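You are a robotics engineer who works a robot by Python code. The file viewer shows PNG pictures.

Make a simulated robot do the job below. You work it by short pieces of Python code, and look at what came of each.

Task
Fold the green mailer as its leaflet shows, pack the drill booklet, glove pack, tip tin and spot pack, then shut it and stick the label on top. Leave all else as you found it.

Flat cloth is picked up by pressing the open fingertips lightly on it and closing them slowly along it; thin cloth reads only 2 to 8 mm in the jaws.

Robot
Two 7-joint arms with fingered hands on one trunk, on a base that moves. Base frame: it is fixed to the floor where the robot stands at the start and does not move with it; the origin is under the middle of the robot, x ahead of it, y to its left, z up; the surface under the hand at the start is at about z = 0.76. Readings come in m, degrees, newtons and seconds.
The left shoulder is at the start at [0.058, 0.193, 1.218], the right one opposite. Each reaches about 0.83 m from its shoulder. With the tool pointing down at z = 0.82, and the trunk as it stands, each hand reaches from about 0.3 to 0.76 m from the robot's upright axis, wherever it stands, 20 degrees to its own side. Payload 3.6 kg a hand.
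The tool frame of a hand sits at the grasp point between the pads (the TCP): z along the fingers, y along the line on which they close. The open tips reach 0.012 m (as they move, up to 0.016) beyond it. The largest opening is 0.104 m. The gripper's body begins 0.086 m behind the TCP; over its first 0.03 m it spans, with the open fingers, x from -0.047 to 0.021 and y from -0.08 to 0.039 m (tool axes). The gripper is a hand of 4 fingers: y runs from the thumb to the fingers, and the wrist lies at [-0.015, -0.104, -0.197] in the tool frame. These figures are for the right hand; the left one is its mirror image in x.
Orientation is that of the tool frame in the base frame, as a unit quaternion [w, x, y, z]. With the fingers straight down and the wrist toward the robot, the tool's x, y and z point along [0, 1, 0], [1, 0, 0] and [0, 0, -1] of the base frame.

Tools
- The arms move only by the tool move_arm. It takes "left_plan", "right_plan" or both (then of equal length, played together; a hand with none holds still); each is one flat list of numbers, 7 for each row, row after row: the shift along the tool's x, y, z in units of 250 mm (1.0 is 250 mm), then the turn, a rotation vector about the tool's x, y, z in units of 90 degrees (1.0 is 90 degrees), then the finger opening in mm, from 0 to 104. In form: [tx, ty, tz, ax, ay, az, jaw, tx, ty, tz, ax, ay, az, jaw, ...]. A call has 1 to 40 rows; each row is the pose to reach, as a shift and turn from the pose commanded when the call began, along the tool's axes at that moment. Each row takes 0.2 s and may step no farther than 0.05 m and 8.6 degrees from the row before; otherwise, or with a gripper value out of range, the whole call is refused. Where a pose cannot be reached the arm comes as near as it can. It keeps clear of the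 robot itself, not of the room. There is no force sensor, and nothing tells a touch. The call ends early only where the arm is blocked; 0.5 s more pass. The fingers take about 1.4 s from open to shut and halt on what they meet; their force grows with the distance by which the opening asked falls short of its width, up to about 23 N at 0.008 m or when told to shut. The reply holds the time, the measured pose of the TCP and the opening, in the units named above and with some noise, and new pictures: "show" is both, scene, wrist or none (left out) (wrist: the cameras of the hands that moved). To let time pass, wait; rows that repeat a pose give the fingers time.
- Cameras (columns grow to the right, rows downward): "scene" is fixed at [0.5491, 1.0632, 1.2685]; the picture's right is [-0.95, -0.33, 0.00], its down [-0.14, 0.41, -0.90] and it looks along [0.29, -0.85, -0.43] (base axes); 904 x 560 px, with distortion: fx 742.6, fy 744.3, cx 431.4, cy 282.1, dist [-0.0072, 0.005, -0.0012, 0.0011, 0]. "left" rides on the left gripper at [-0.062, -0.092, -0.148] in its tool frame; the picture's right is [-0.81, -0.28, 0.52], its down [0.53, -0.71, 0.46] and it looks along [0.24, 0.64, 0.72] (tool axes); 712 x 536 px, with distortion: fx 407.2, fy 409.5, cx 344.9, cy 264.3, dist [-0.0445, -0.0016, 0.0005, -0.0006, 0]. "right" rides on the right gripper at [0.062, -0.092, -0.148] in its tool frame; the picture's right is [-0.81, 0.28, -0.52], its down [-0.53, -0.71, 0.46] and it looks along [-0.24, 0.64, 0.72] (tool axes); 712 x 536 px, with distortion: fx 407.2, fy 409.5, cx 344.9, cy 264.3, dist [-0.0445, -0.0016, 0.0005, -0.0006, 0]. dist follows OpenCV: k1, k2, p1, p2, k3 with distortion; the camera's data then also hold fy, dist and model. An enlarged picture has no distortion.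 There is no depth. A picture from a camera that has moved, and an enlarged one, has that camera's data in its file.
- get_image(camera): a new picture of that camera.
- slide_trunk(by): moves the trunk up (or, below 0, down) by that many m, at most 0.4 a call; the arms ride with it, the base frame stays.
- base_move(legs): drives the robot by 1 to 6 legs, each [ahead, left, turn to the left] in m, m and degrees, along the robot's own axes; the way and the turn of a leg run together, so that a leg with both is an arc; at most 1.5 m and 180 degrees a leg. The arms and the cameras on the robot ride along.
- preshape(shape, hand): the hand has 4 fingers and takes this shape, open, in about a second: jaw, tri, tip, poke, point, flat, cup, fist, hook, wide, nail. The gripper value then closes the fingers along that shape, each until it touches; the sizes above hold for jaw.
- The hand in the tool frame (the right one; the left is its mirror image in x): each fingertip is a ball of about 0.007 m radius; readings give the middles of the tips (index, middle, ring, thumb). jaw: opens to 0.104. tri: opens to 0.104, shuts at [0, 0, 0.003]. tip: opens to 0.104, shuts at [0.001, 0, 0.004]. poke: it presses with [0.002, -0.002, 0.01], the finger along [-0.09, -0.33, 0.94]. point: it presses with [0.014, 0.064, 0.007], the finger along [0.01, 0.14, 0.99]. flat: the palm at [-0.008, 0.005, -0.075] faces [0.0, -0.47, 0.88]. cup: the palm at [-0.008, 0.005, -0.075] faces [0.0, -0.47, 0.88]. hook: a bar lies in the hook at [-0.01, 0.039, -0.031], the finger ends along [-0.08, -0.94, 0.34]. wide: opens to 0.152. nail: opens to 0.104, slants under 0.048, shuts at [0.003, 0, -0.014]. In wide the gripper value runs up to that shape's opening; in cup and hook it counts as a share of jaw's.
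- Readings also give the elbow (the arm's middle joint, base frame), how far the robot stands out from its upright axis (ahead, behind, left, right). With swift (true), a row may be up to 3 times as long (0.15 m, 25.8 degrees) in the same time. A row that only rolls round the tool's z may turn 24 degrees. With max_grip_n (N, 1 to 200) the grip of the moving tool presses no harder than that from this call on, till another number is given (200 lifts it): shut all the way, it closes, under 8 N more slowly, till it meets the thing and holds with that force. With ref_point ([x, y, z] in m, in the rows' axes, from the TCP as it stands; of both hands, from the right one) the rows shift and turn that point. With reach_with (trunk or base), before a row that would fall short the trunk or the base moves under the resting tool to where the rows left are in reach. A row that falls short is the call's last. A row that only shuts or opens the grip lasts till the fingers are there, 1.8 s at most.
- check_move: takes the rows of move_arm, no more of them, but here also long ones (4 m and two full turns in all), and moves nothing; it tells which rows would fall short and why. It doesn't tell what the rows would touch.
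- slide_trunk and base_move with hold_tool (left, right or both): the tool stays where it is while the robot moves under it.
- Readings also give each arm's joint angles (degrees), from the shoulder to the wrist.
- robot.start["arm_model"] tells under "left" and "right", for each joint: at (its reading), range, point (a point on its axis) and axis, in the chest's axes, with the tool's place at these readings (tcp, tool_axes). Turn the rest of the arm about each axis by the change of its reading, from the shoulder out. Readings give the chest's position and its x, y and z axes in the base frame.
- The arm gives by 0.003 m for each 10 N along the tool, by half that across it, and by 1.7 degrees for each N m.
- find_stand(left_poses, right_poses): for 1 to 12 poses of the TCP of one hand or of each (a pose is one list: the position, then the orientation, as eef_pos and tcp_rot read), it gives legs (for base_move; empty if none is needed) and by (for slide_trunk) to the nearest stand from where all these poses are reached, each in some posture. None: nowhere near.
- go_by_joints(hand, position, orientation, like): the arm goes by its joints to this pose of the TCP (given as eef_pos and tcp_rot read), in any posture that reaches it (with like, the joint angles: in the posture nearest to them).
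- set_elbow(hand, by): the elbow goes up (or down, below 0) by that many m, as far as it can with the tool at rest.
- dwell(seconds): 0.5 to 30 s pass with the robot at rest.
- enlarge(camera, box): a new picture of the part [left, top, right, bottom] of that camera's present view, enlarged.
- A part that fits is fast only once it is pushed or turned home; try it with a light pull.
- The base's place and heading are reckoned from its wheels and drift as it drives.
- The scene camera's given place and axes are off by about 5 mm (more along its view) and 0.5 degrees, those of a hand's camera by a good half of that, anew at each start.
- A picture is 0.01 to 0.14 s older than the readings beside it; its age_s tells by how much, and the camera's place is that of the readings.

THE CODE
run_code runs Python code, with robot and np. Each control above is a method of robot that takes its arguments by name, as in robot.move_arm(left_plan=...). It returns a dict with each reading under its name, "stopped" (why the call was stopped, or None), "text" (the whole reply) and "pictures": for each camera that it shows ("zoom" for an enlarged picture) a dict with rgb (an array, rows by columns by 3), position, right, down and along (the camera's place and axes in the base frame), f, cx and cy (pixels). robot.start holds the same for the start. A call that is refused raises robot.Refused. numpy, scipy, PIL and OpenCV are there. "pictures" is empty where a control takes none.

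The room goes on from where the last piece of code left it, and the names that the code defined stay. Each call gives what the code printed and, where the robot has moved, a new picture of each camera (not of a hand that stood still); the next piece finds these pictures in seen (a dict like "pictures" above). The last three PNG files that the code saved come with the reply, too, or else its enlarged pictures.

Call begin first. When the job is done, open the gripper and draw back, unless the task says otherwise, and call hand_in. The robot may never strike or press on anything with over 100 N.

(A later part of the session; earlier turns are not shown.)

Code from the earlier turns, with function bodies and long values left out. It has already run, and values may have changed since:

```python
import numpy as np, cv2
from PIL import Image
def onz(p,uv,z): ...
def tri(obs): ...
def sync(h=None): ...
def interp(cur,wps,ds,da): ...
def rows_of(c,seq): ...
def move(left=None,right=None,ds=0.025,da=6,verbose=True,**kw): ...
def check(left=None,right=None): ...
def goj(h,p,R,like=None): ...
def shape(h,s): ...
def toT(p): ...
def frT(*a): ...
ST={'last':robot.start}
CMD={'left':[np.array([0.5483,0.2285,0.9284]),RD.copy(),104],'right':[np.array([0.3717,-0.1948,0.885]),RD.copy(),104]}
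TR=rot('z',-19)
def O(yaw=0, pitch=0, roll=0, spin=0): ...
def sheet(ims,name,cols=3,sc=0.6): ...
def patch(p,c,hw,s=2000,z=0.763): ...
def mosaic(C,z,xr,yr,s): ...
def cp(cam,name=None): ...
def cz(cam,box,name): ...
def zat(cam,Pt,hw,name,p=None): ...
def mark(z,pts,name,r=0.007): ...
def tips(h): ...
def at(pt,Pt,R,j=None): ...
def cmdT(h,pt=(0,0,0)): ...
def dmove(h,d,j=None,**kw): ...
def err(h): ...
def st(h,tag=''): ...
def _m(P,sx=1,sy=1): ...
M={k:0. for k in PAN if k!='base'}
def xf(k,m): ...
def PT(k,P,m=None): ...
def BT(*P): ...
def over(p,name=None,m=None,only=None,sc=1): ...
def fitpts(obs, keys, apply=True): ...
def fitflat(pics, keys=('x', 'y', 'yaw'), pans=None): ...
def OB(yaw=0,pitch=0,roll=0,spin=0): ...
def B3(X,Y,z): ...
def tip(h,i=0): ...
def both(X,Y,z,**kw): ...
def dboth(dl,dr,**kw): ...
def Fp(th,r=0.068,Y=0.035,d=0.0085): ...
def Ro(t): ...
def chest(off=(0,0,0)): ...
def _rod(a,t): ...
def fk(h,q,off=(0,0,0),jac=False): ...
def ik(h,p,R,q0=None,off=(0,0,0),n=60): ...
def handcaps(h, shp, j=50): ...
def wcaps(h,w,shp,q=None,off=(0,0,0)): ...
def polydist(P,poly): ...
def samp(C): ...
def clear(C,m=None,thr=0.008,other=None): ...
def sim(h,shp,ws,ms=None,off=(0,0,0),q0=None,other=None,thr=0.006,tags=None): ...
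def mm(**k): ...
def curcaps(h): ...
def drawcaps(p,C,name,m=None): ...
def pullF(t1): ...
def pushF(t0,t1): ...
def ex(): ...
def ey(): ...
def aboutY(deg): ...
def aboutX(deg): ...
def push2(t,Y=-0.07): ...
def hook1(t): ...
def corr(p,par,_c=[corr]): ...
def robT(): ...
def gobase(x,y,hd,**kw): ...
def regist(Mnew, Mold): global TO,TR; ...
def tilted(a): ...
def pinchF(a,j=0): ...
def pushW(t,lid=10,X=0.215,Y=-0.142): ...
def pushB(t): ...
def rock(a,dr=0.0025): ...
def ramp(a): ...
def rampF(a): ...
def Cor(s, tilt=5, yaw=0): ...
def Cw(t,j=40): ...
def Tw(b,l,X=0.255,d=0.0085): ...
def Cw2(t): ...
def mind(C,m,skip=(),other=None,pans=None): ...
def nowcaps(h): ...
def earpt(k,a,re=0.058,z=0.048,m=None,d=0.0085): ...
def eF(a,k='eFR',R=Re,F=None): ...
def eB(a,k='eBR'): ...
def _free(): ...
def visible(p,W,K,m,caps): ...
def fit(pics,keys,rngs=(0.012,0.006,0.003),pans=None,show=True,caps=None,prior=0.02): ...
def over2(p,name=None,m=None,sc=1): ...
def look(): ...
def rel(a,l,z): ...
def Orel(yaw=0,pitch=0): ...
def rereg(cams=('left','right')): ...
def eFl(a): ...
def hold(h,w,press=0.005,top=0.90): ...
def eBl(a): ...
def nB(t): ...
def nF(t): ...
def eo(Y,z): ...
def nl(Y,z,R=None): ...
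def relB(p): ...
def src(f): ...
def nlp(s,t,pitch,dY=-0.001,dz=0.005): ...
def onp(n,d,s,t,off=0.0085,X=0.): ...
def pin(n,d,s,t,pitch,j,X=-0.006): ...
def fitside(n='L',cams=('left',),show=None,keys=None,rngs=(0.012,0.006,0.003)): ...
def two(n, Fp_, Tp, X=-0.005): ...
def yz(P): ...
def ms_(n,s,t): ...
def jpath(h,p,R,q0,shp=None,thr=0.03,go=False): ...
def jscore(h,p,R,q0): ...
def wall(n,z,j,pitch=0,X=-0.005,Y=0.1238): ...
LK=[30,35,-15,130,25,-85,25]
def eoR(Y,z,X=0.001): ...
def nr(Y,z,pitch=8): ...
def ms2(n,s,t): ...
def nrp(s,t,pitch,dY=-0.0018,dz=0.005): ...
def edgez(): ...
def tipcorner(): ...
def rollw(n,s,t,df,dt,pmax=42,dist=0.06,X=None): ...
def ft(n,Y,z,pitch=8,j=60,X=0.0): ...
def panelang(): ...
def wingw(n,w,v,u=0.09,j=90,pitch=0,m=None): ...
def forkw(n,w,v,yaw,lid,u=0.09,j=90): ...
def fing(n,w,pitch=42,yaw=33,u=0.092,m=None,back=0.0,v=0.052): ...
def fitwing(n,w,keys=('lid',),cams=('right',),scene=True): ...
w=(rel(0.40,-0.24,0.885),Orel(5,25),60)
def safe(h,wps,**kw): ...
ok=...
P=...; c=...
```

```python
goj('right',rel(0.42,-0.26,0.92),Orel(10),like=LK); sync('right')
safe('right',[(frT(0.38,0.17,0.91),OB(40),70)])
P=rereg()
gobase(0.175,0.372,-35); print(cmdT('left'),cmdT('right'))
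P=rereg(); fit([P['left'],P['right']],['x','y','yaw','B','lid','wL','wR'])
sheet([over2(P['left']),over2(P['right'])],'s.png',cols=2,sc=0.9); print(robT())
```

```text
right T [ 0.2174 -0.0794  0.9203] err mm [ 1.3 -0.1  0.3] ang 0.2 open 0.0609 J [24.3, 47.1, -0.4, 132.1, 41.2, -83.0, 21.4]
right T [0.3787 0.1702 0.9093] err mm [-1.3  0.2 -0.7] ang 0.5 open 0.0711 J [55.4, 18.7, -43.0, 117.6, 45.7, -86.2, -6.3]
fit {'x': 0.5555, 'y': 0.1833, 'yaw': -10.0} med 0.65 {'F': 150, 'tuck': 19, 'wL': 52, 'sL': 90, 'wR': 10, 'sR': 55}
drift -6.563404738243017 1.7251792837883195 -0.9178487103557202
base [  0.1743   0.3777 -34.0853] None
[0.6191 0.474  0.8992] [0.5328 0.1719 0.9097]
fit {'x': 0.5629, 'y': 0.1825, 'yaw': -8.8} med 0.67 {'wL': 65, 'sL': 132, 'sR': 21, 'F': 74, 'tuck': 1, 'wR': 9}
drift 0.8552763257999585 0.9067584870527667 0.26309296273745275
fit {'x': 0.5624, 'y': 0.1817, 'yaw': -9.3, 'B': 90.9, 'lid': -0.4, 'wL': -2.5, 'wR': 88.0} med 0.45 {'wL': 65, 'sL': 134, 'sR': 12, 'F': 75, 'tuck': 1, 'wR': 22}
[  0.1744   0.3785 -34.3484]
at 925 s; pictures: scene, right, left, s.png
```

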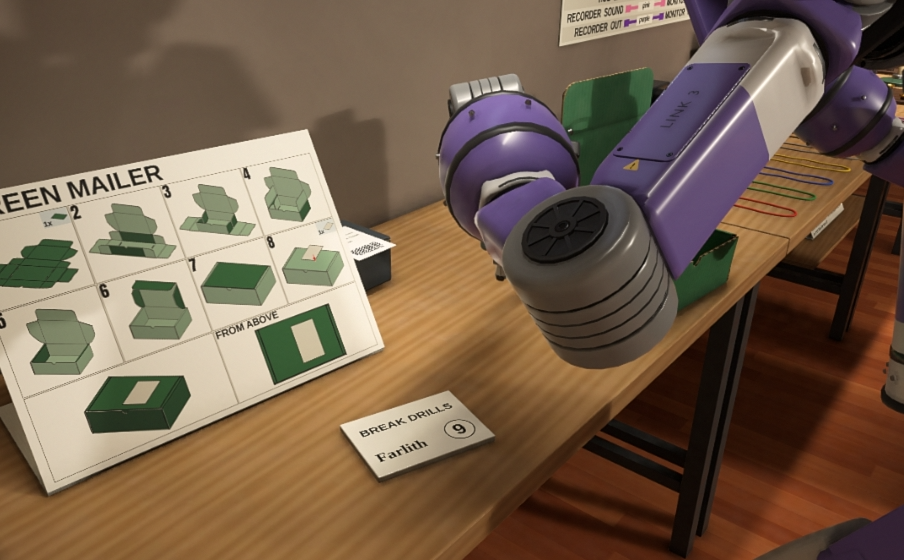

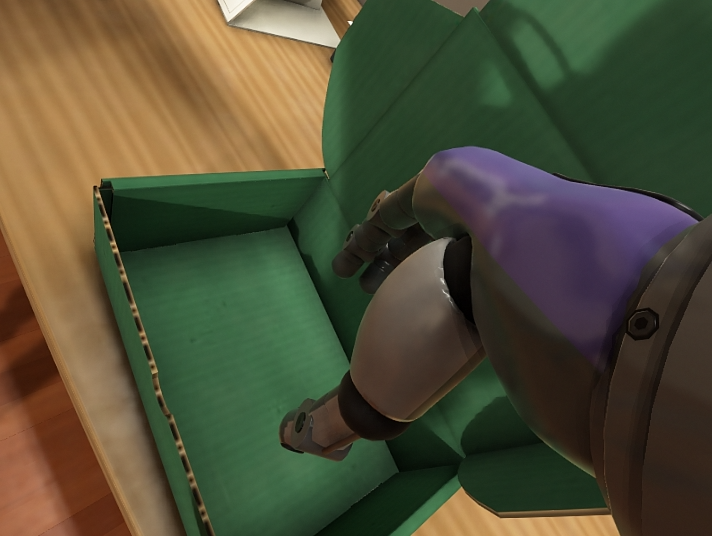

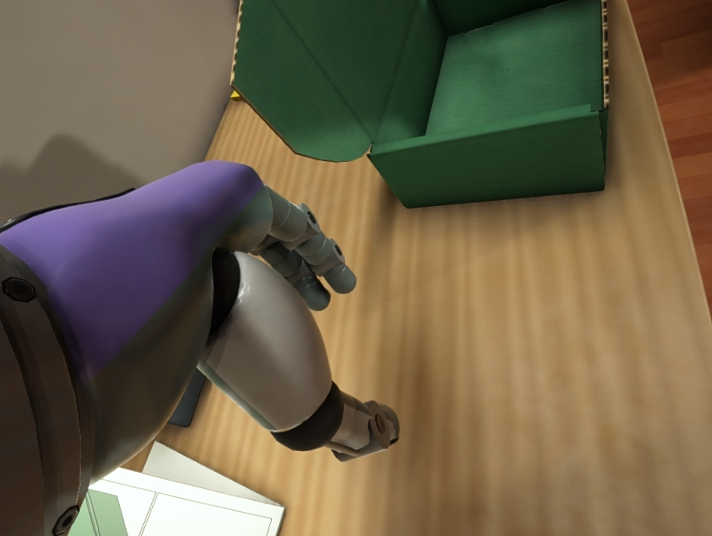

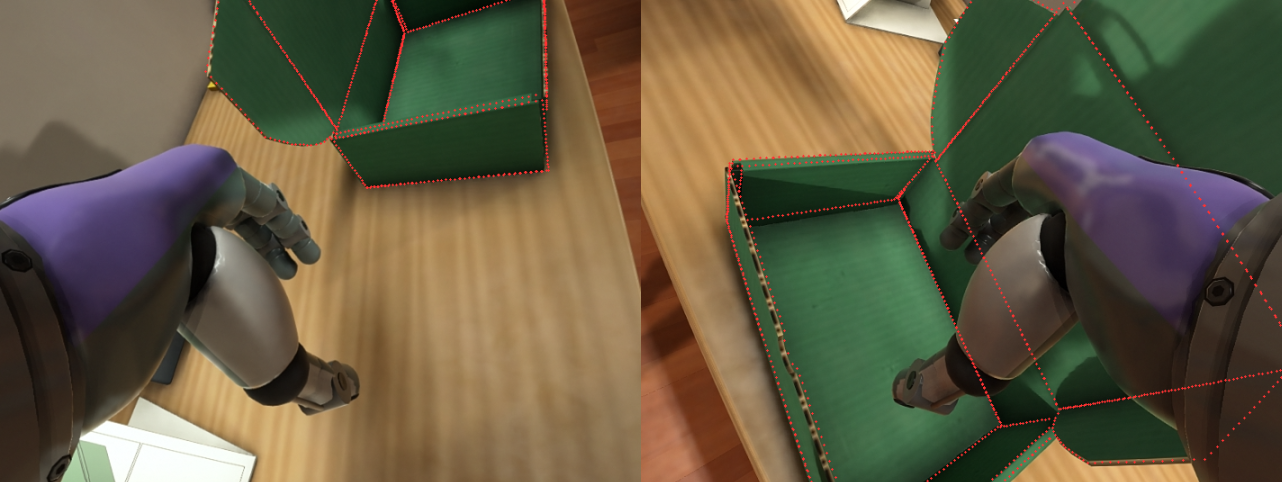

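```python
M.update(B=89,lid=1.3,wL=-1,wR=90)
holdR3=(frT(B3(-0.008,-0.015,0.7745)),OB(48),80)
sim('right','jaw',[(holdR3[0]+[0,0,0.12],holdR3[1],80),(holdR3[0]+[0,0,0.06],holdR3[1],80),holdR3],thr=0.02)
WS=[(0,45),(12,42),(25,37),(38,33),(50,33),(70,33),(90,33)]
pre=fing('L',0,yaw=45,back=0.025)
ws=[fing('L',w,yaw=y) for w,y in WS]
sim('left','point',[pre]+ws+[fing('L',128,v=0.046)],[{}]+[{'wL':w} for w,y in WS]+[{'wL':128}],other=wcaps('right',holdR3,'jaw'),thr=0.02,tags=['pre']+WS+[128]);
print(cmdT('left'),toT(pre[0]))
```

```text
0 ok [ 58  18 -44 109  51 -83 -16] {}
1 ok [ 52  17 -45 103  48 -75 -22] {}
2 ok [ 49  17 -47  95  46 -67 -28] {'base:f0': 0, 'base:f2': 0, 'base:th': 0, 'base:f1': 0, 'table:f0': 3, 'table:f2': 3, 'table:th': 2, 'table:f1': 3}
pre ok [ -7  25  27 117  96 -34 -63] {}
(0, 45) ok [-10  23  25 121  92 -31 -61] {'wL:f0': 1, 'wL:th': 17}
(12, 42) ok [-13  20  25 125  87 -28 -58] {'wL:f0': 1, 'wL:th': 17}
(25, 37) ok [-16  15  23 130  76 -25 -51] {'wL:f0': 1, 'wL:th': 17}
(38, 33) ok [-18   7  21 134  66 -24 -48] {'wL:f0': 0, 'wL:th': 17}
(50, 33) ok [-19   6  19 135  64 -23 -48] {'wL:f0': 0, 'wL:th': 17}
(70, 33) ok [-19   3  16 137  60 -23 -47] {'wL:f0': 0, 'wL:th': 20}
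(90, 33) ok [-19   0  14 138  55 -23 -46] {'wL:f0': 0}
128 ok [-14  -4  10 137  45 -26 -43] {'wL:f0': 0}
[0.6196 0.4728 0.8992] [0.6938 0.4032 0.8895]
at 925 s; pictures: none, as the robot has not moved
```

```python
hold('right',holdR3,0.007,top=0.895)
shape('left','point')
if safe('left',[(pre[0]+TR@(ey()*0.04-ex()*0.02),pre[1],None),pre]):
    sync('left'); ims=[]
    for (w,y),wp in zip(WS,ws):
        move(left=[wp],ds=0.006,verbose=False); print(w,np.round(err('left'),1),np.round(err('right'),1)); ims+=[cp('left')]
    sheet(ims[1:],'s.png',cols=3,sc=0.6)
    M['lid']=6; ps=fitwing('L',90,('yaw','y','lid'),cams=('left','right'),scene=False); R,t=xf('wL',M); print('tip on wing',((toT(tips('left'))[0]-t)@R).round(4))
```

```text
right T [0.5525 0.1694 0.7735] err mm [0.4 1.2 6. ] ang 0.6 open 0.0813 J [49.5, 17.2, -48.1, 95.1, 46.9, -65.8, -27.8]
[0.7699 0.7713 0.7746 0.7694]
left point 0.0002 [[-0.0145, 0.0667, -0.0015], [0.0096, -0.0078, -0.0513], [0.0254, -0.0104, -0.0583], [-0.0187, 0.0344, -0.0283]] None
left T [0.6932 0.4041 0.8897] err mm [-0.6  1.   0.2] ang 0.3 open 0.0002 J [-5.7, 22.0, 29.0, 117.7, 92.2, -37.6, -61.4]
0 [ 1.1 -0.1  0.8] [0.4 0.9 6.2]
12 [-0.8 -1.4  0.5] [0.5 0.8 6.2]
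25 [2.7 0.2 0.4] [0.9 1.  6.3]
38 [2.  1.  0.2] [ 2.1 -0.2  7.2]
50 [ 0.6 -0.4  0.2] [ 1.8 -0.1  6.8]
70 [ 1.  -0.4  0.7] [2.1 0.2 6.9]
90 [ 1.6 -1.2 -1.4] [2.2 0.3 7.2]
fit {'yaw': -10.1, 'y': 0.1795, 'lid': 0.7, 'wL': 81.8} med 0.44 {'F': 72, 'tuck': 32, 'wL': 36, 'sL': 103, 'wR': 13, 'sR': 8}
tip on wing [ 0.2477  0.1707 -0.0049]
at 942 s; pictures: scene, right, left, s.png
```

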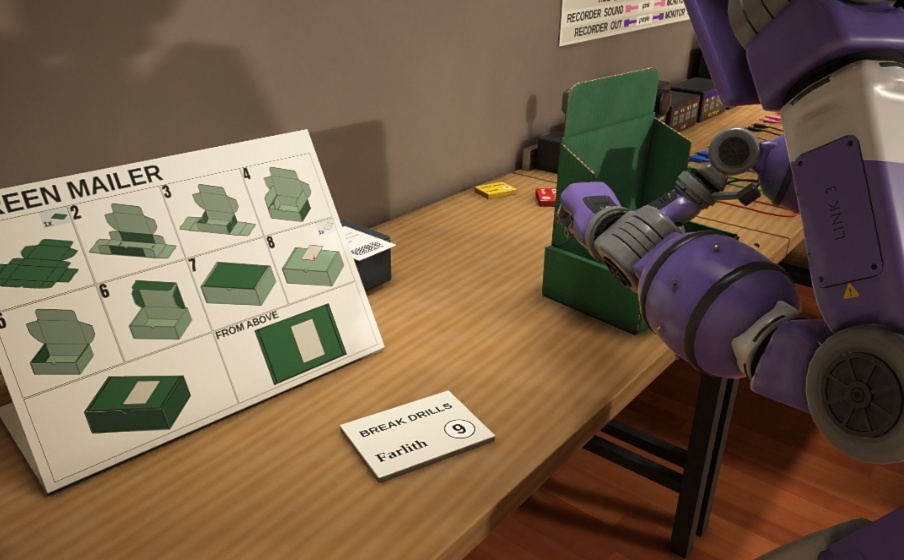

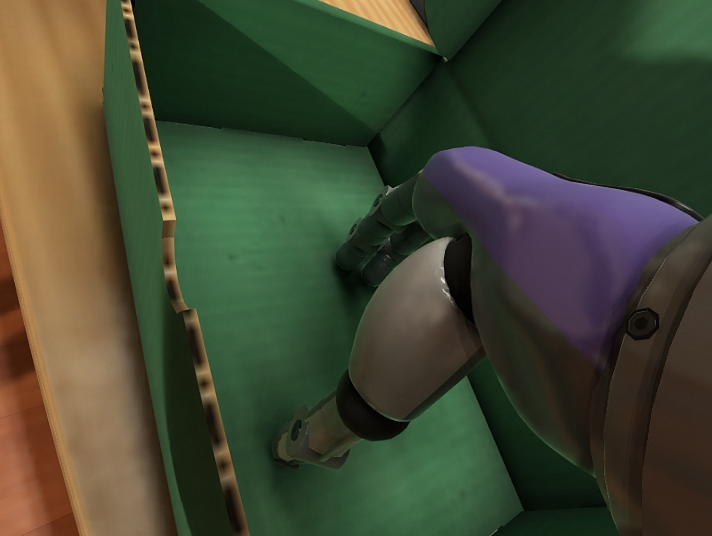

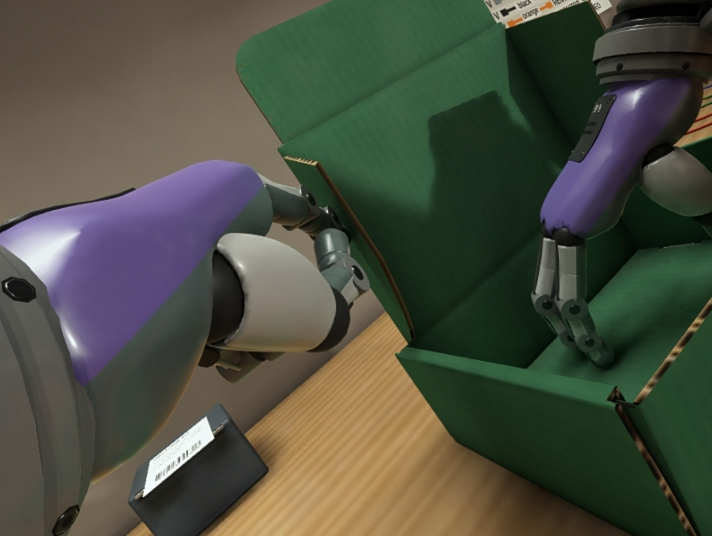

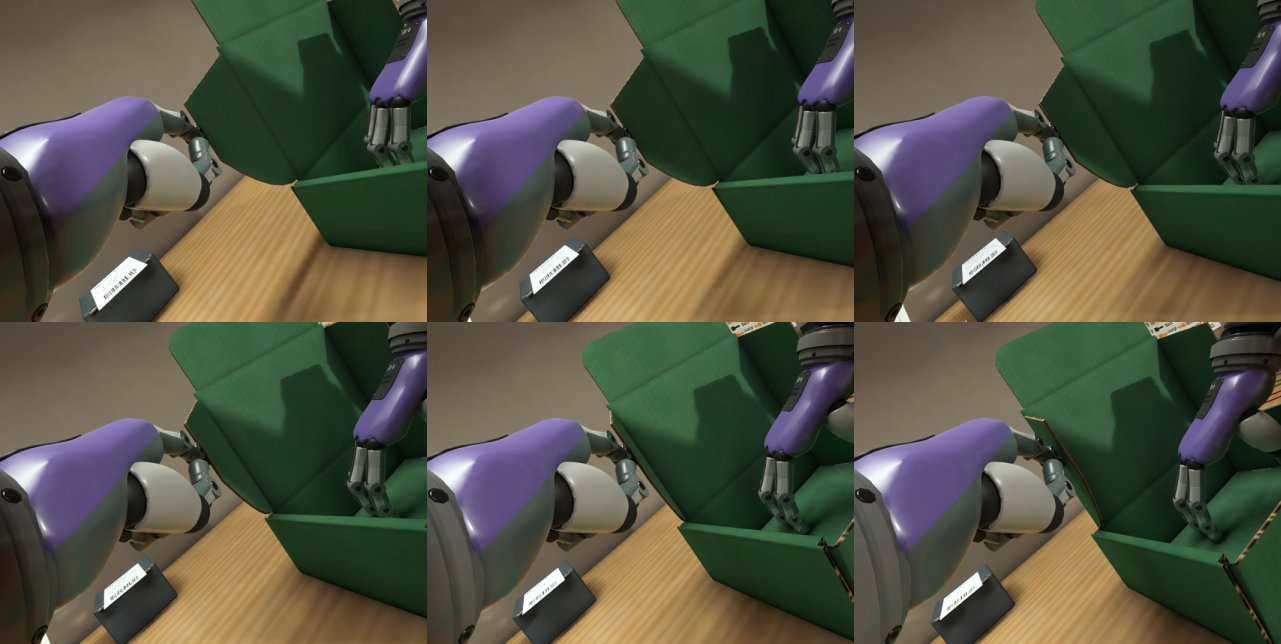

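```python
ims=[]
for w,lid in ((110,0),(130,-2)):
    move(left=[fing('L',w,m=mm(lid=lid),v=0.044)],ds=0.006,verbose=False); M['lid']=lid; ps=fitwing('L',w-4,cams=('left',),scene=False); R,t=xf('wL',M); print('tip on wing',((toT(tips('left'))[0]-t)@R).round(4)); ims.append(over2(ps[0]))
if M['wL']<134:
    w=130+138-M['wL']; move(left=[fing('L',w,m=mm(lid=-2),v=0.044)],ds=0.004,verbose=False); ps=fitwing('L',137,cams=('left',),scene=False); ims.append(over2(ps[0]))
move(left=[fing('L',105,m=mm(lid=0),v=0.048),fing('L',80,m=mm(lid=0),v=0.052)],ds=0.01,verbose=False); dmove('left',ey()*0.03-ex()*0.01,verbose=False); sync('left')
ps=fitwing('L',90,('x','y','yaw','lid'),cams=('left','right'),scene=False); ims.append(over2(ps[0]))
sheet(ims,'s.png',cols=2,sc=0.7)
```

```text
fit {'lid': -4.6, 'wL': 108.8} med 0.61 {'F': 7, 'tuck': 40, 'wL': 31, 'sL': 65, 'wR': 20, 'sR': 5}
tip on wing [ 0.2488  0.1678 -0.0098]
fit {'lid': -6.7, 'wL': 125.1} med 0.40 {'F': 5, 'tuck': 42, 'wL': 30, 'sL': 55, 'wR': 16, 'sR': 4}
tip on wing [ 0.2478  0.1649 -0.011 ]
fit {'lid': -9.0, 'wL': 130.7} med 0.80 {'F': 2, 'tuck': 48, 'wL': 32, 'sL': 49, 'wR': 20, 'sR': 6}
fit {'x': 0.5612, 'y': 0.179, 'yaw': -10.1, 'lid': -6.2, 'wL': 86.0} med 0.40 {'F': 64, 'tuck': 45, 'wL': 46, 'sL': 107, 'wR': 19, 'sR': 6}
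at 948 s; pictures: scene, left, s.png
```

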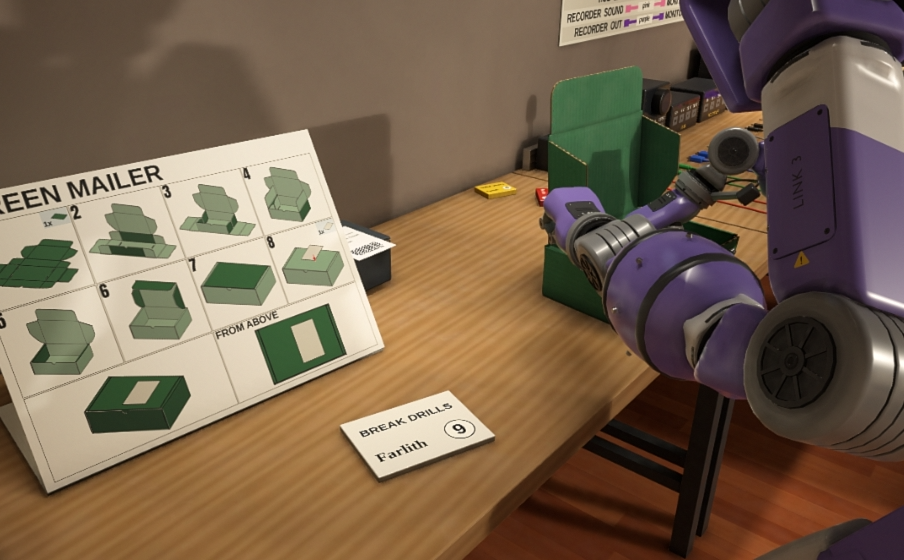

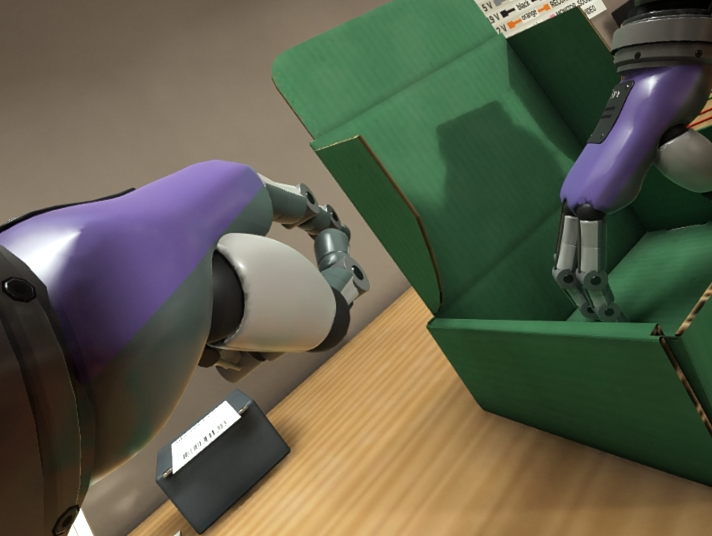

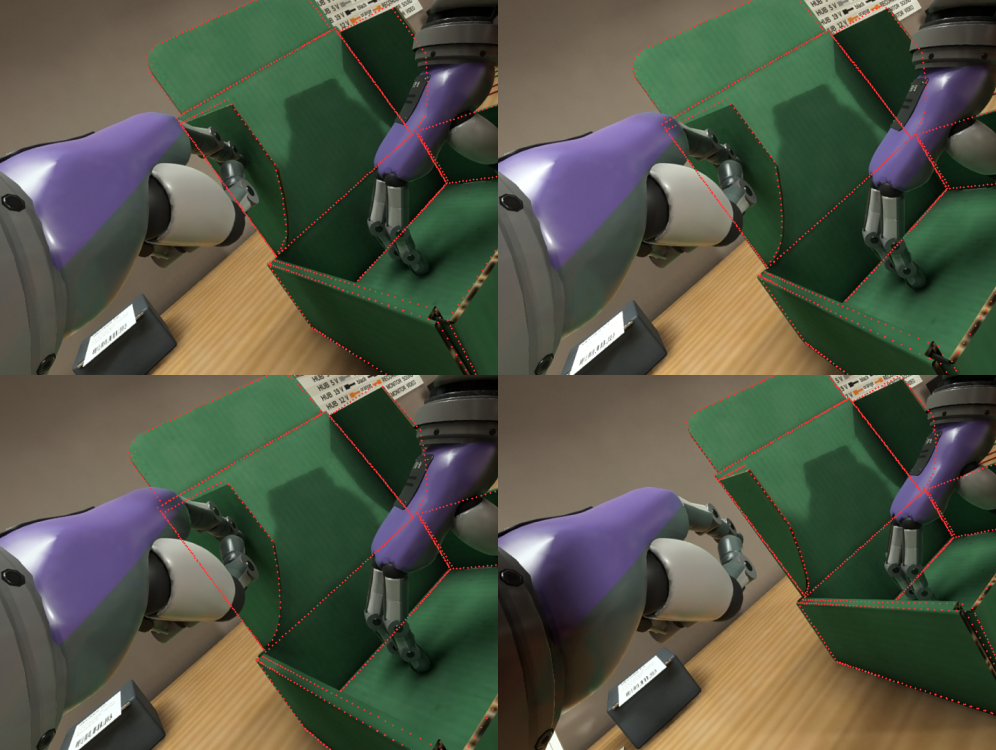

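```python
move(left=[fing('L',84,m=mm(lid=-6),v=0.05),fing('L',110,m=mm(lid=-7),v=0.048),fing('L',128,m=mm(lid=-9),v=0.046),fing('L',141,m=mm(lid=-11),v=0.046)],ds=0.008,verbose=False)
M['lid']=-11; ps=fitwing('L',137,cams=('left',),scene=False)
move(left=[fing('L',108,m=mm(lid=-7),v=0.048),fing('L',82,m=mm(lid=-6),v=0.052)],ds=0.01,verbose=False); dmove('left',ey()*0.03-ex()*0.01,verbose=False); sync('left')
M['lid']=-7; ps=fitwing('L',91,('x','y','yaw','lid'),cams=('left','right'),scene=False)
dmove('right',[0,0,0.02],j=60,verbose=False); sync('right'); move(right=[(frT(B3(-0.03,-0.01,0.89)),None,60)])
shape('left','jaw')
safe('left',[(frT(0.62,0.55,0.90),O(-40,0),90)]); L1=cp('left','l1.png')
```

```text
fit {'lid': -11.0, 'wL': 130.2} med 0.72 {'tuck': 47, 'wL': 29, 'sL': 45, 'wR': 15, 'sR': 3}
fit {'x': 0.5622, 'y': 0.1804, 'yaw': -10.0, 'lid': -8.9, 'wL': 92.2} med 0.45 {'tuck': 49, 'wL': 39, 'sL': 98, 'wR': 20, 'sR': 5, 'F': 63}
right T [0.53   0.176  0.8904] err mm [-0.9  0.2  0.4] ang 0.1 open 0.06 J [55.0, 19.8, -44.5, 114.1, 50.0, -82.9, -13.9]
left jaw 0.0914 [[-0.006, 0.058, 0.0027], [0.0116, 0.0502, 0.0053], [0.0271, 0.0483, 0.0019], [-0.0003, -0.0537, 0.0035]] None
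left T [0.6201 0.5489 0.8993] err mm [ 0.1 -1.1 -0.7] ang 0.2 open 0.0913 J [-38.1, 42.1, 51.7, 136.2, 63.4, -55.7, -0.9]
at 959 s; pictures: scene, right, left, l1.png
```

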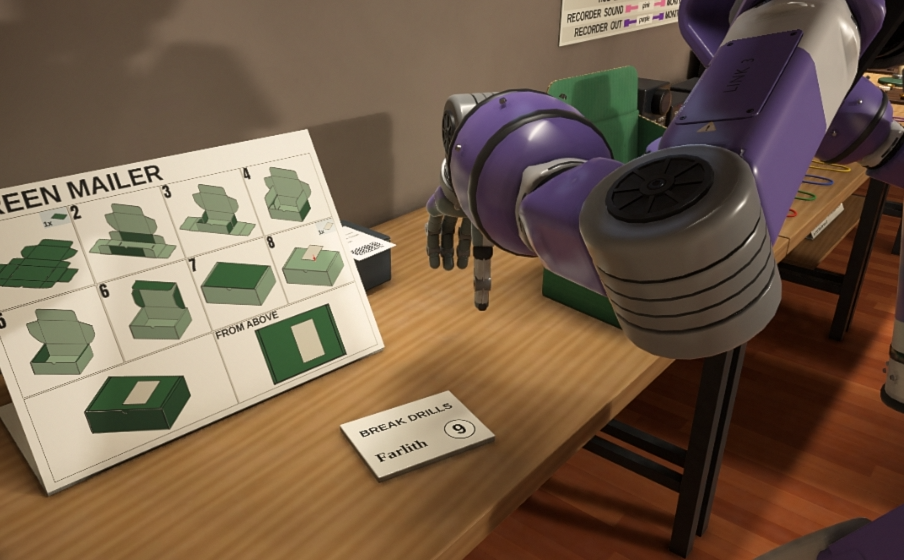

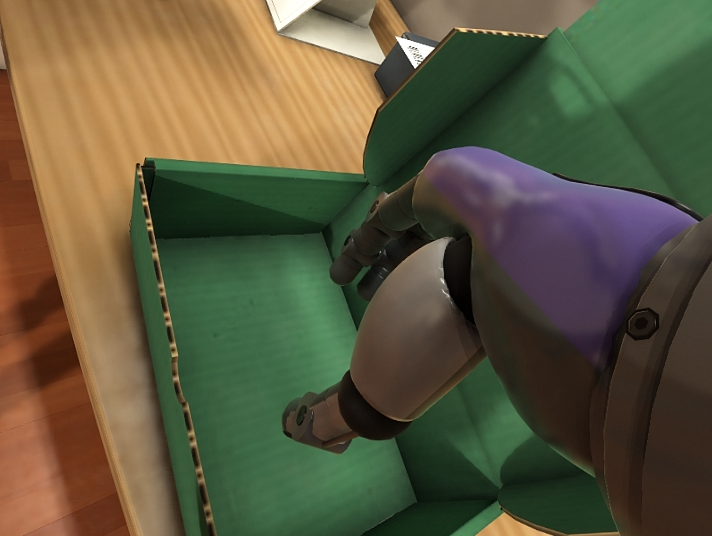

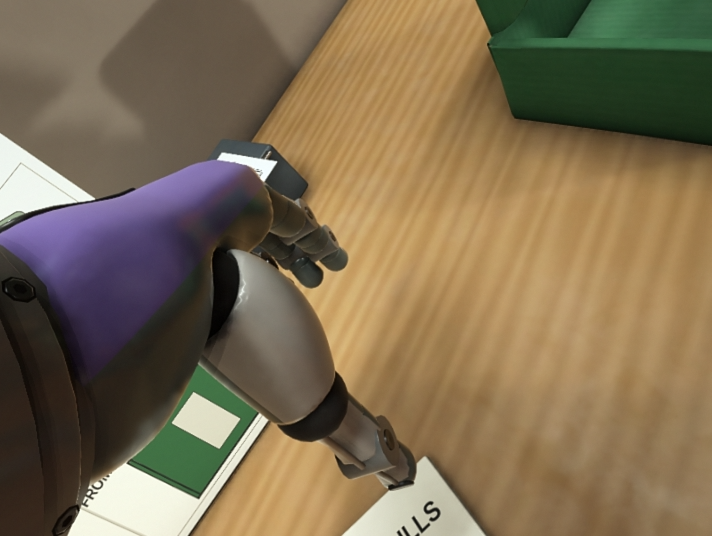

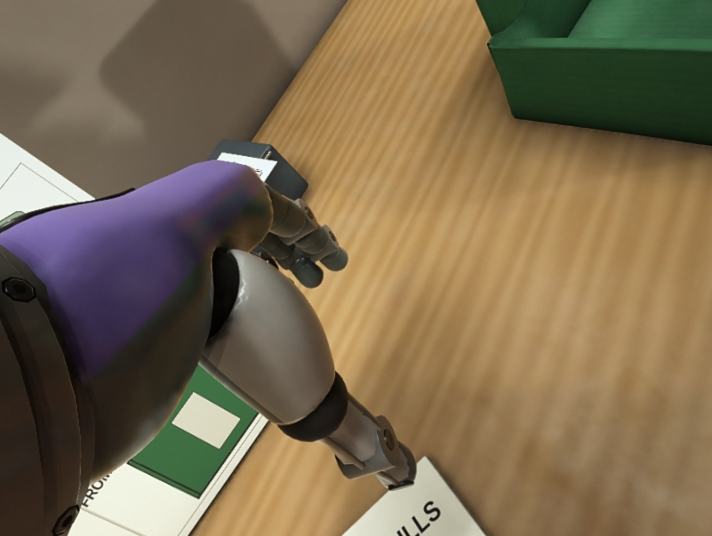

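```python
safe('left',[(frT(0.56,0.72,0.90),O(-30,0),90)]); sync('left')
L2=cp('left','l2.png'); Z=zat('scene',(0.594,0.657,0.765),95,'z.png')
```

```text
left T [0.5612 0.7182 0.8996] err mm [ 1.2 -1.8 -0.4] ang 0.4 open 0.0913 J [-47.9, 20.2, 70.1, 122.5, 89.3, -56.6, -36.2]
at 961 s; pictures: scene, left, l2.png, z.png
```

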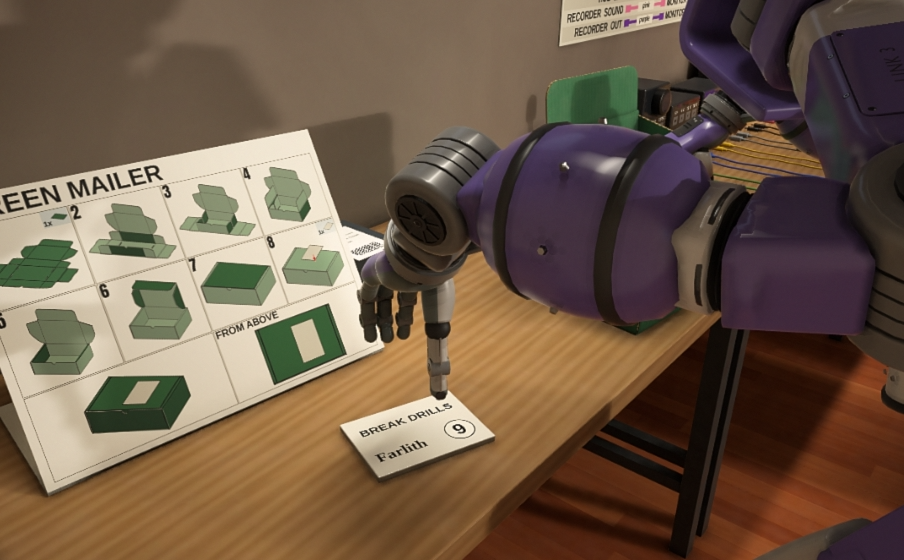

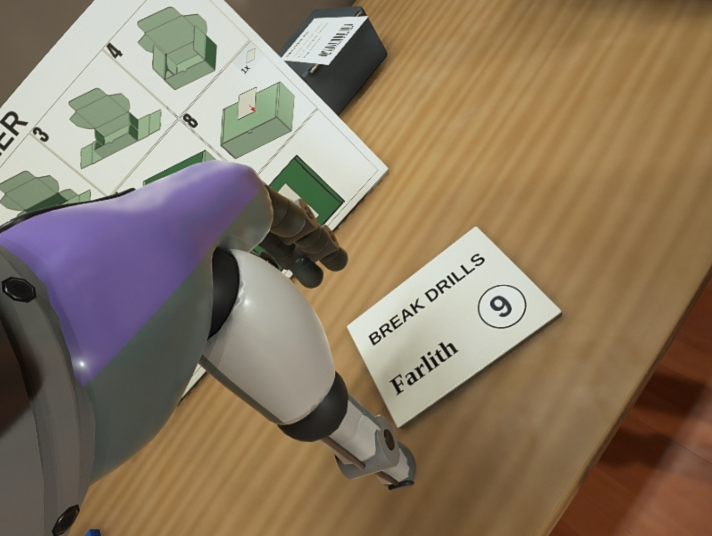

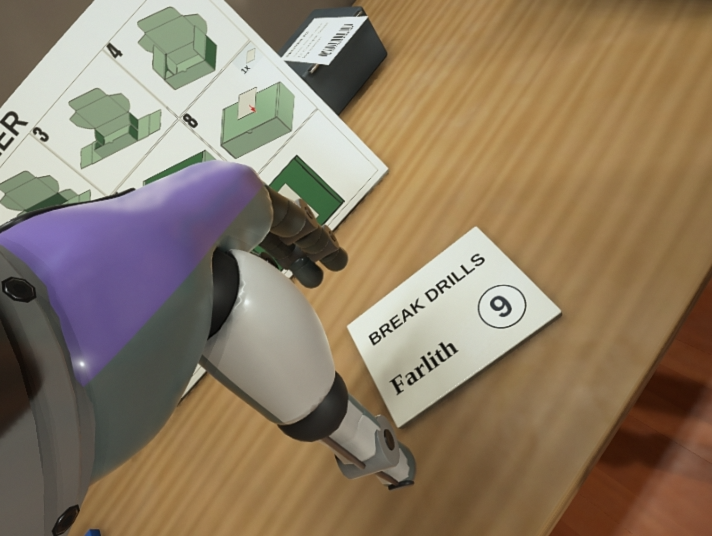

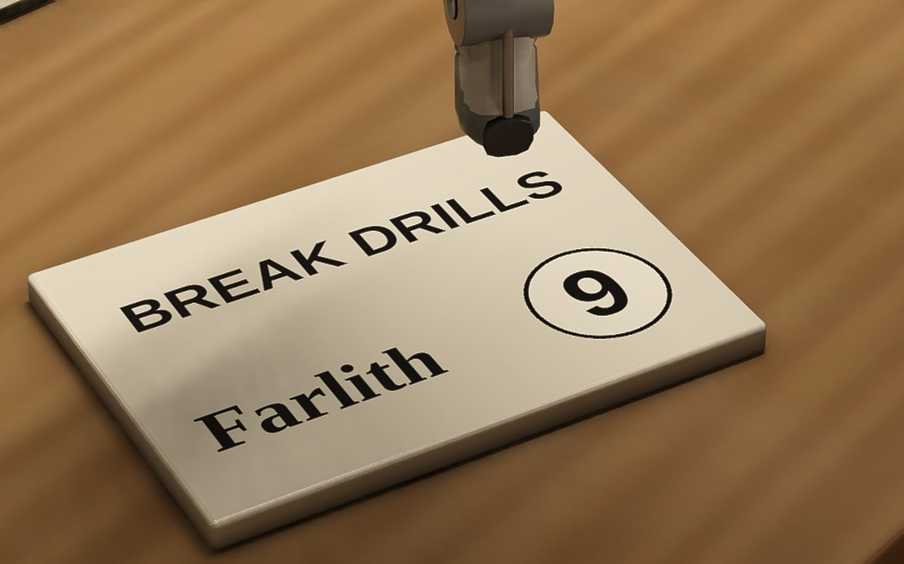

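```python
def corners(p,uv,z): return toT(onz(p,uv,z))
def rect(C):
    c=C.mean(0); a=(C[1]-C[0]+C[2]-C[3])/2; b=(C[3]-C[0]+C[2]-C[1])/2
    print('centre',c.round(4),'len',np.linalg.norm(a).round(4),'dir %.1f'%np.degrees(np.arctan2(a[1],a[0])),'wid',np.linalg.norm(b).round(4),'dir %.1f'%np.degrees(np.arctan2(b[1],b[0]))); return c,a,b
uz=[(29,275),(547,111),(766,322),(214,524)]; ul=[(347,326),(477,226),(561,312),(397,426)]
for a,b in zip(uz,ul): X,r=tri([(Z,a),(L2,b)]); print(toT(X).round(4),np.round(r,4))
b0=onz(Z,[(214,551)],0.7612)[0]; print('bottom',toT(b0))
for h in (0.766,0.768,0.770): print(h,toT(onz(Z,[(214,524)],h)[0]))
rect(corners(Z,uz,0.768)); c,a,b=rect(corners(L2,ul,0.768))
```

```text
[0.6742 0.7169 0.7669] [0.0009 0.0009]
[0.6194 0.5884 0.7667] [0.0011 0.0011]
[0.5284 0.6279 0.7674] [0.0015 0.0015]
[0.584  0.7549 0.7659] [0.0016 0.0016]
bottom [0.5802 0.7575 0.7612]
0.766 [0.5819 0.7552 0.766 ]
0.768 [0.5803 0.7569 0.768 ]
0.77 [0.5787 0.7587 0.77  ]
centre [0.5989 0.6734 0.768 ] len 0.1396 dir -112.9 wid 0.0987 dir 157.2
centre [0.6021 0.6725 0.768 ] len 0.1385 dir -113.4 wid 0.098 dir 156.6
at 961 s; pictures: none, as the robot has not moved
```

```python
safe('right',[(frT(0.46,0.10,0.90),OB(35),60),(frT(0.43,-0.06,0.90),O(10),60)])
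shape('left','wide'); move(left=[(None,None,118)]); print(ST['last']['left_fingertips'])
bk=np.array([0.602,0.6725]); Rb=O(-23.2)
def gr(z,j=118): return at((0.002,0,0),(bk[0],bk[1],z),Rb,j)
def inbox(X,Y,z,yaw=0,j=None,pt=(0.002,0,0)): return at(pt,B3(X,Y,z),OB(yaw),j)
wps=[gr(0.82),gr(0.772),gr(0.865,98),inbox(-0.03,0.22,0.865,j=98),inbox(-0.03,0.035,0.865,j=98),inbox(0.0,0.035,0.862,j=98),inbox(0.0,0.035,0.776,j=108)]
check(left=wps); sim('left','wide',wps,other=nowcaps('right'),thr=0.02);
```

```text
right T [ 0.4303 -0.0599  0.8995] err mm [ 0.3  0.1 -0.5] ang 0.3 open 0.06 J [39.1, 47.8, -15.0, 116.1, 62.4, -74.1, -13.0]
left wide 0.148 [[-0.0061, 0.0821, -0.0145], [0.0115, 0.0808, -0.0103], [0.0281, 0.0793, -0.0126], [0.001, -0.0831, -0.0125]] None
left T [0.5614 0.7178 0.8993] err mm [ 0.2 -0.3 -0.3] ang 0.1 open 0.1184 J [-47.9, 20.3, 70.0, 122.6, 89.1, -56.5, -36.0]
[[-0.0057, 0.0633, 0.0009], [0.0109, 0.0648, -0.0002], [0.027, 0.0672, -0.004], [-0.0003, -0.0635, -0.0013]]
left hand would fall short: row 4, 5, 6, 7 (row 4: joint 4 at its end (1 is at the shoulder); short by 0.154 m and 8.0 degrees; another posture of the arm reaches the last pose; with reach_with the robot looks for a place from which the rows are in reach)
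left fingertips at the last pose, as now bent (base frame): [[0.654, -0.003, 0.774], [0.663, 0.011, 0.774], [0.673, 0.025, 0.778], [0.545, 0.063, 0.776]]
0 ok [-37  25  51 120  65 -48 -17] {}
1 ok [-33  24  45 113  63 -42 -21] {'table:f0': 0, 'table:f2': 0, 'table:th': 0, 'table:f1': 0, 'book:f0': -8, 'book:f2': -8, 'book:th': -8, 'book:f1': -8}
2 ok [-37  24  59 126  68 -56 -15] {}
3 IK 42mm [  0  11   2 143  -6 -92  28] {}
4 ok [ 18  -9 -27 129 -38 -98  32] {'F:th': 13}
5 ok [ 23  -8 -23 126 -34 -97  32] {}
6 ok [ 19  -1 -25 114 -30 -84  44] {'base:f0': 2, 'base:f2': 2, 'base:th': 1, 'base:f1': 2, 'F:th': 12, 'B:f0': 12, 'B:f2': 12, 'B:f1': 12, 'table:f0': 4, 'table:f2': 4, 'table:th': 4, 'table:f1': 4}
at 967 s; pictures: scene, right, left
```

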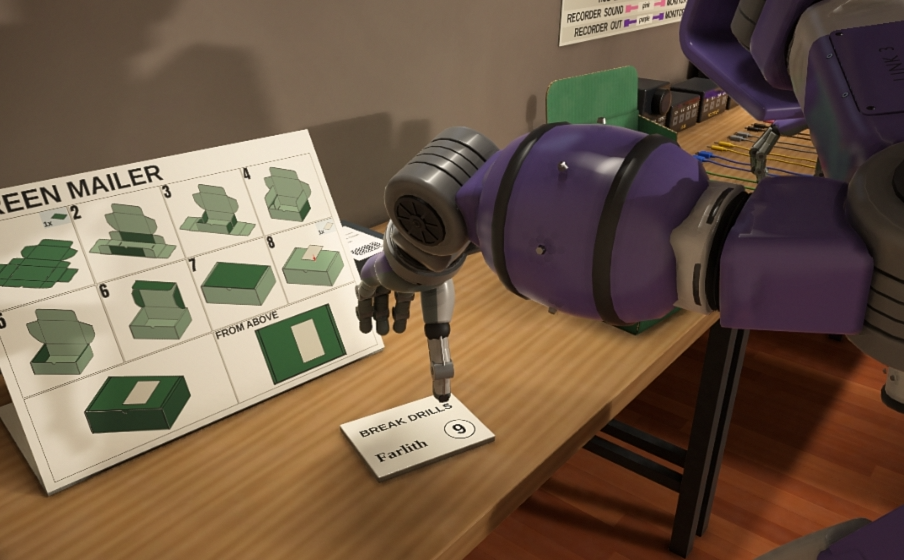

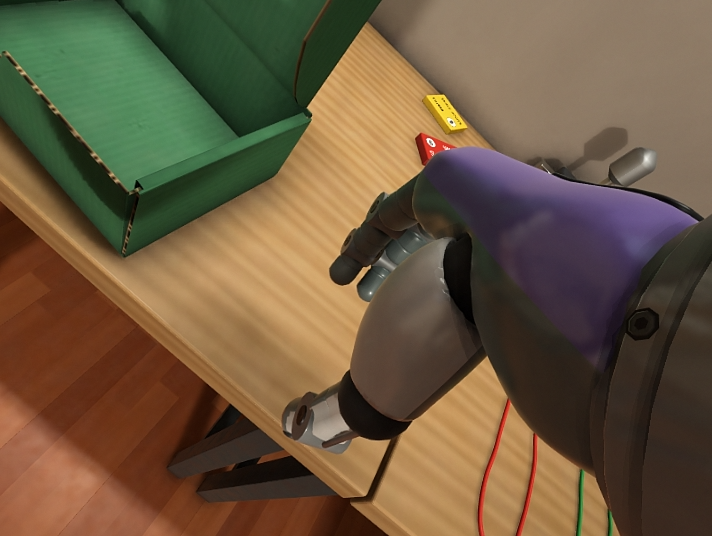

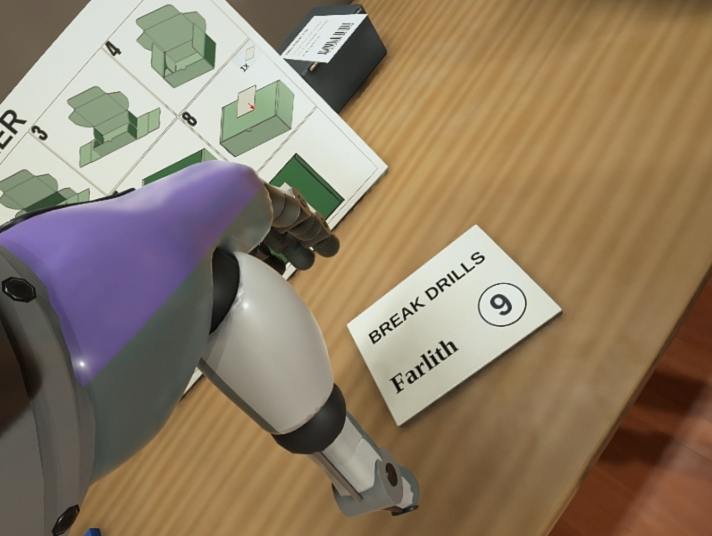

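```python
import inspect
import dis
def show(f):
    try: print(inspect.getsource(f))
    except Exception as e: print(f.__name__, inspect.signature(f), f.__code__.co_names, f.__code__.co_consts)
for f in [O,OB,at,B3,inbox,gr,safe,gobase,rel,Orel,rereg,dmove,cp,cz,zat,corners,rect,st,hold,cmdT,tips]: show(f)
print(bk,Rb,M,robT())
P=look()
for k in P: Image.fromarray(P[k]['rgb']).save('/tmp/%s.png'%k)
```

```text
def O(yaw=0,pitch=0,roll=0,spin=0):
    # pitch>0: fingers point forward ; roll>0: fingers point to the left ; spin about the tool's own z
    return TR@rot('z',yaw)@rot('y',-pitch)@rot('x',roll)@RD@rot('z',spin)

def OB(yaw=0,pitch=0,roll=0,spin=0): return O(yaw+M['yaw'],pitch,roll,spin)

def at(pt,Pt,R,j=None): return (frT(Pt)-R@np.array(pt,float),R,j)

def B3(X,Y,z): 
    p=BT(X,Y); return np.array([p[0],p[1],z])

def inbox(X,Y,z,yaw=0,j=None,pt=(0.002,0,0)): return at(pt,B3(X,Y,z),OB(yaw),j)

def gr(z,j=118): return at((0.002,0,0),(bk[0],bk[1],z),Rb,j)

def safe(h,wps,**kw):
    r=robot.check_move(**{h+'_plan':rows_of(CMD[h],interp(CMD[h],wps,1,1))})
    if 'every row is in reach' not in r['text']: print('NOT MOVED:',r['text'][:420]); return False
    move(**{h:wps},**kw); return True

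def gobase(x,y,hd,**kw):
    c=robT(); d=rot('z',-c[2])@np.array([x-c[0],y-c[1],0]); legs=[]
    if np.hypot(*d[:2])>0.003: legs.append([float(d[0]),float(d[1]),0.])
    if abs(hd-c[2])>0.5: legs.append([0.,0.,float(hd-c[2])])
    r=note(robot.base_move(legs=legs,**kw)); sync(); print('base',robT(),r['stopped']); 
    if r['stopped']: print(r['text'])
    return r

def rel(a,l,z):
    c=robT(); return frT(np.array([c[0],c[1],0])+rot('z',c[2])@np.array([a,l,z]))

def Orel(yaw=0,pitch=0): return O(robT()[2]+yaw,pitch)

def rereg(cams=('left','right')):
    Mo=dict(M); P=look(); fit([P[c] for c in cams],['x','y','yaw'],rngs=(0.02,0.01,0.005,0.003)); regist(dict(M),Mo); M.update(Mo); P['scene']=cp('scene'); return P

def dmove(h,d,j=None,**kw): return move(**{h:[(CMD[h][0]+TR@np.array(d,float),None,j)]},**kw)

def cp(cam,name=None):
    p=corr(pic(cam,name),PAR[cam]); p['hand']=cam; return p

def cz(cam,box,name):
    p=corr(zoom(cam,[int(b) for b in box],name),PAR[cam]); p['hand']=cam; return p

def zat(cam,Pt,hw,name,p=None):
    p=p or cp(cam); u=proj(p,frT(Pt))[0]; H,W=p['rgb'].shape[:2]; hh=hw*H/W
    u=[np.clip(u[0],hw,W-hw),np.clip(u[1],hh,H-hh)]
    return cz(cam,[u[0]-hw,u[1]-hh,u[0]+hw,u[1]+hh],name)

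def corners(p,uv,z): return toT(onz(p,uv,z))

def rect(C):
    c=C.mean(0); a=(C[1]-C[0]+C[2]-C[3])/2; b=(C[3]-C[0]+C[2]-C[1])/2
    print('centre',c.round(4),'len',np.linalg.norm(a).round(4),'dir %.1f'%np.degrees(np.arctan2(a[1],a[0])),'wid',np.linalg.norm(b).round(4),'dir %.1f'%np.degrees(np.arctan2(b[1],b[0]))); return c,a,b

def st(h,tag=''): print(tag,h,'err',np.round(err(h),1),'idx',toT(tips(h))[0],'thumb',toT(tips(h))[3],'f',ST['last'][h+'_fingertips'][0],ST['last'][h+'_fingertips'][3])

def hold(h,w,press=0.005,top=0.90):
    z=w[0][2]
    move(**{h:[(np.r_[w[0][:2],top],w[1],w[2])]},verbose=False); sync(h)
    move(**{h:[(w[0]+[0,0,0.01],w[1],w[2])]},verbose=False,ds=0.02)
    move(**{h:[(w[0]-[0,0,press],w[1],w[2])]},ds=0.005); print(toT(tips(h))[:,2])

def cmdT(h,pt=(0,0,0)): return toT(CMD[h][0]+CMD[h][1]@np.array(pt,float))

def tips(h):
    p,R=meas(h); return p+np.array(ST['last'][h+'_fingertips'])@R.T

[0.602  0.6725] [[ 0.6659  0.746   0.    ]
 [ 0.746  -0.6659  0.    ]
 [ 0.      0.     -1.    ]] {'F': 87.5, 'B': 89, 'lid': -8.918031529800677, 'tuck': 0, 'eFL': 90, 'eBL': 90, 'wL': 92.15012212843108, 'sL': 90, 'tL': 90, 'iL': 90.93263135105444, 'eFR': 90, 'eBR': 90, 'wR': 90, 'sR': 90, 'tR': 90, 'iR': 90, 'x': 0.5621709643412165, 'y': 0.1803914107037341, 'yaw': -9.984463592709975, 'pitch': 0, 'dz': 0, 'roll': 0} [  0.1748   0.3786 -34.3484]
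at 967 s; pictures: scene, left.png, right.png, scene.png
```

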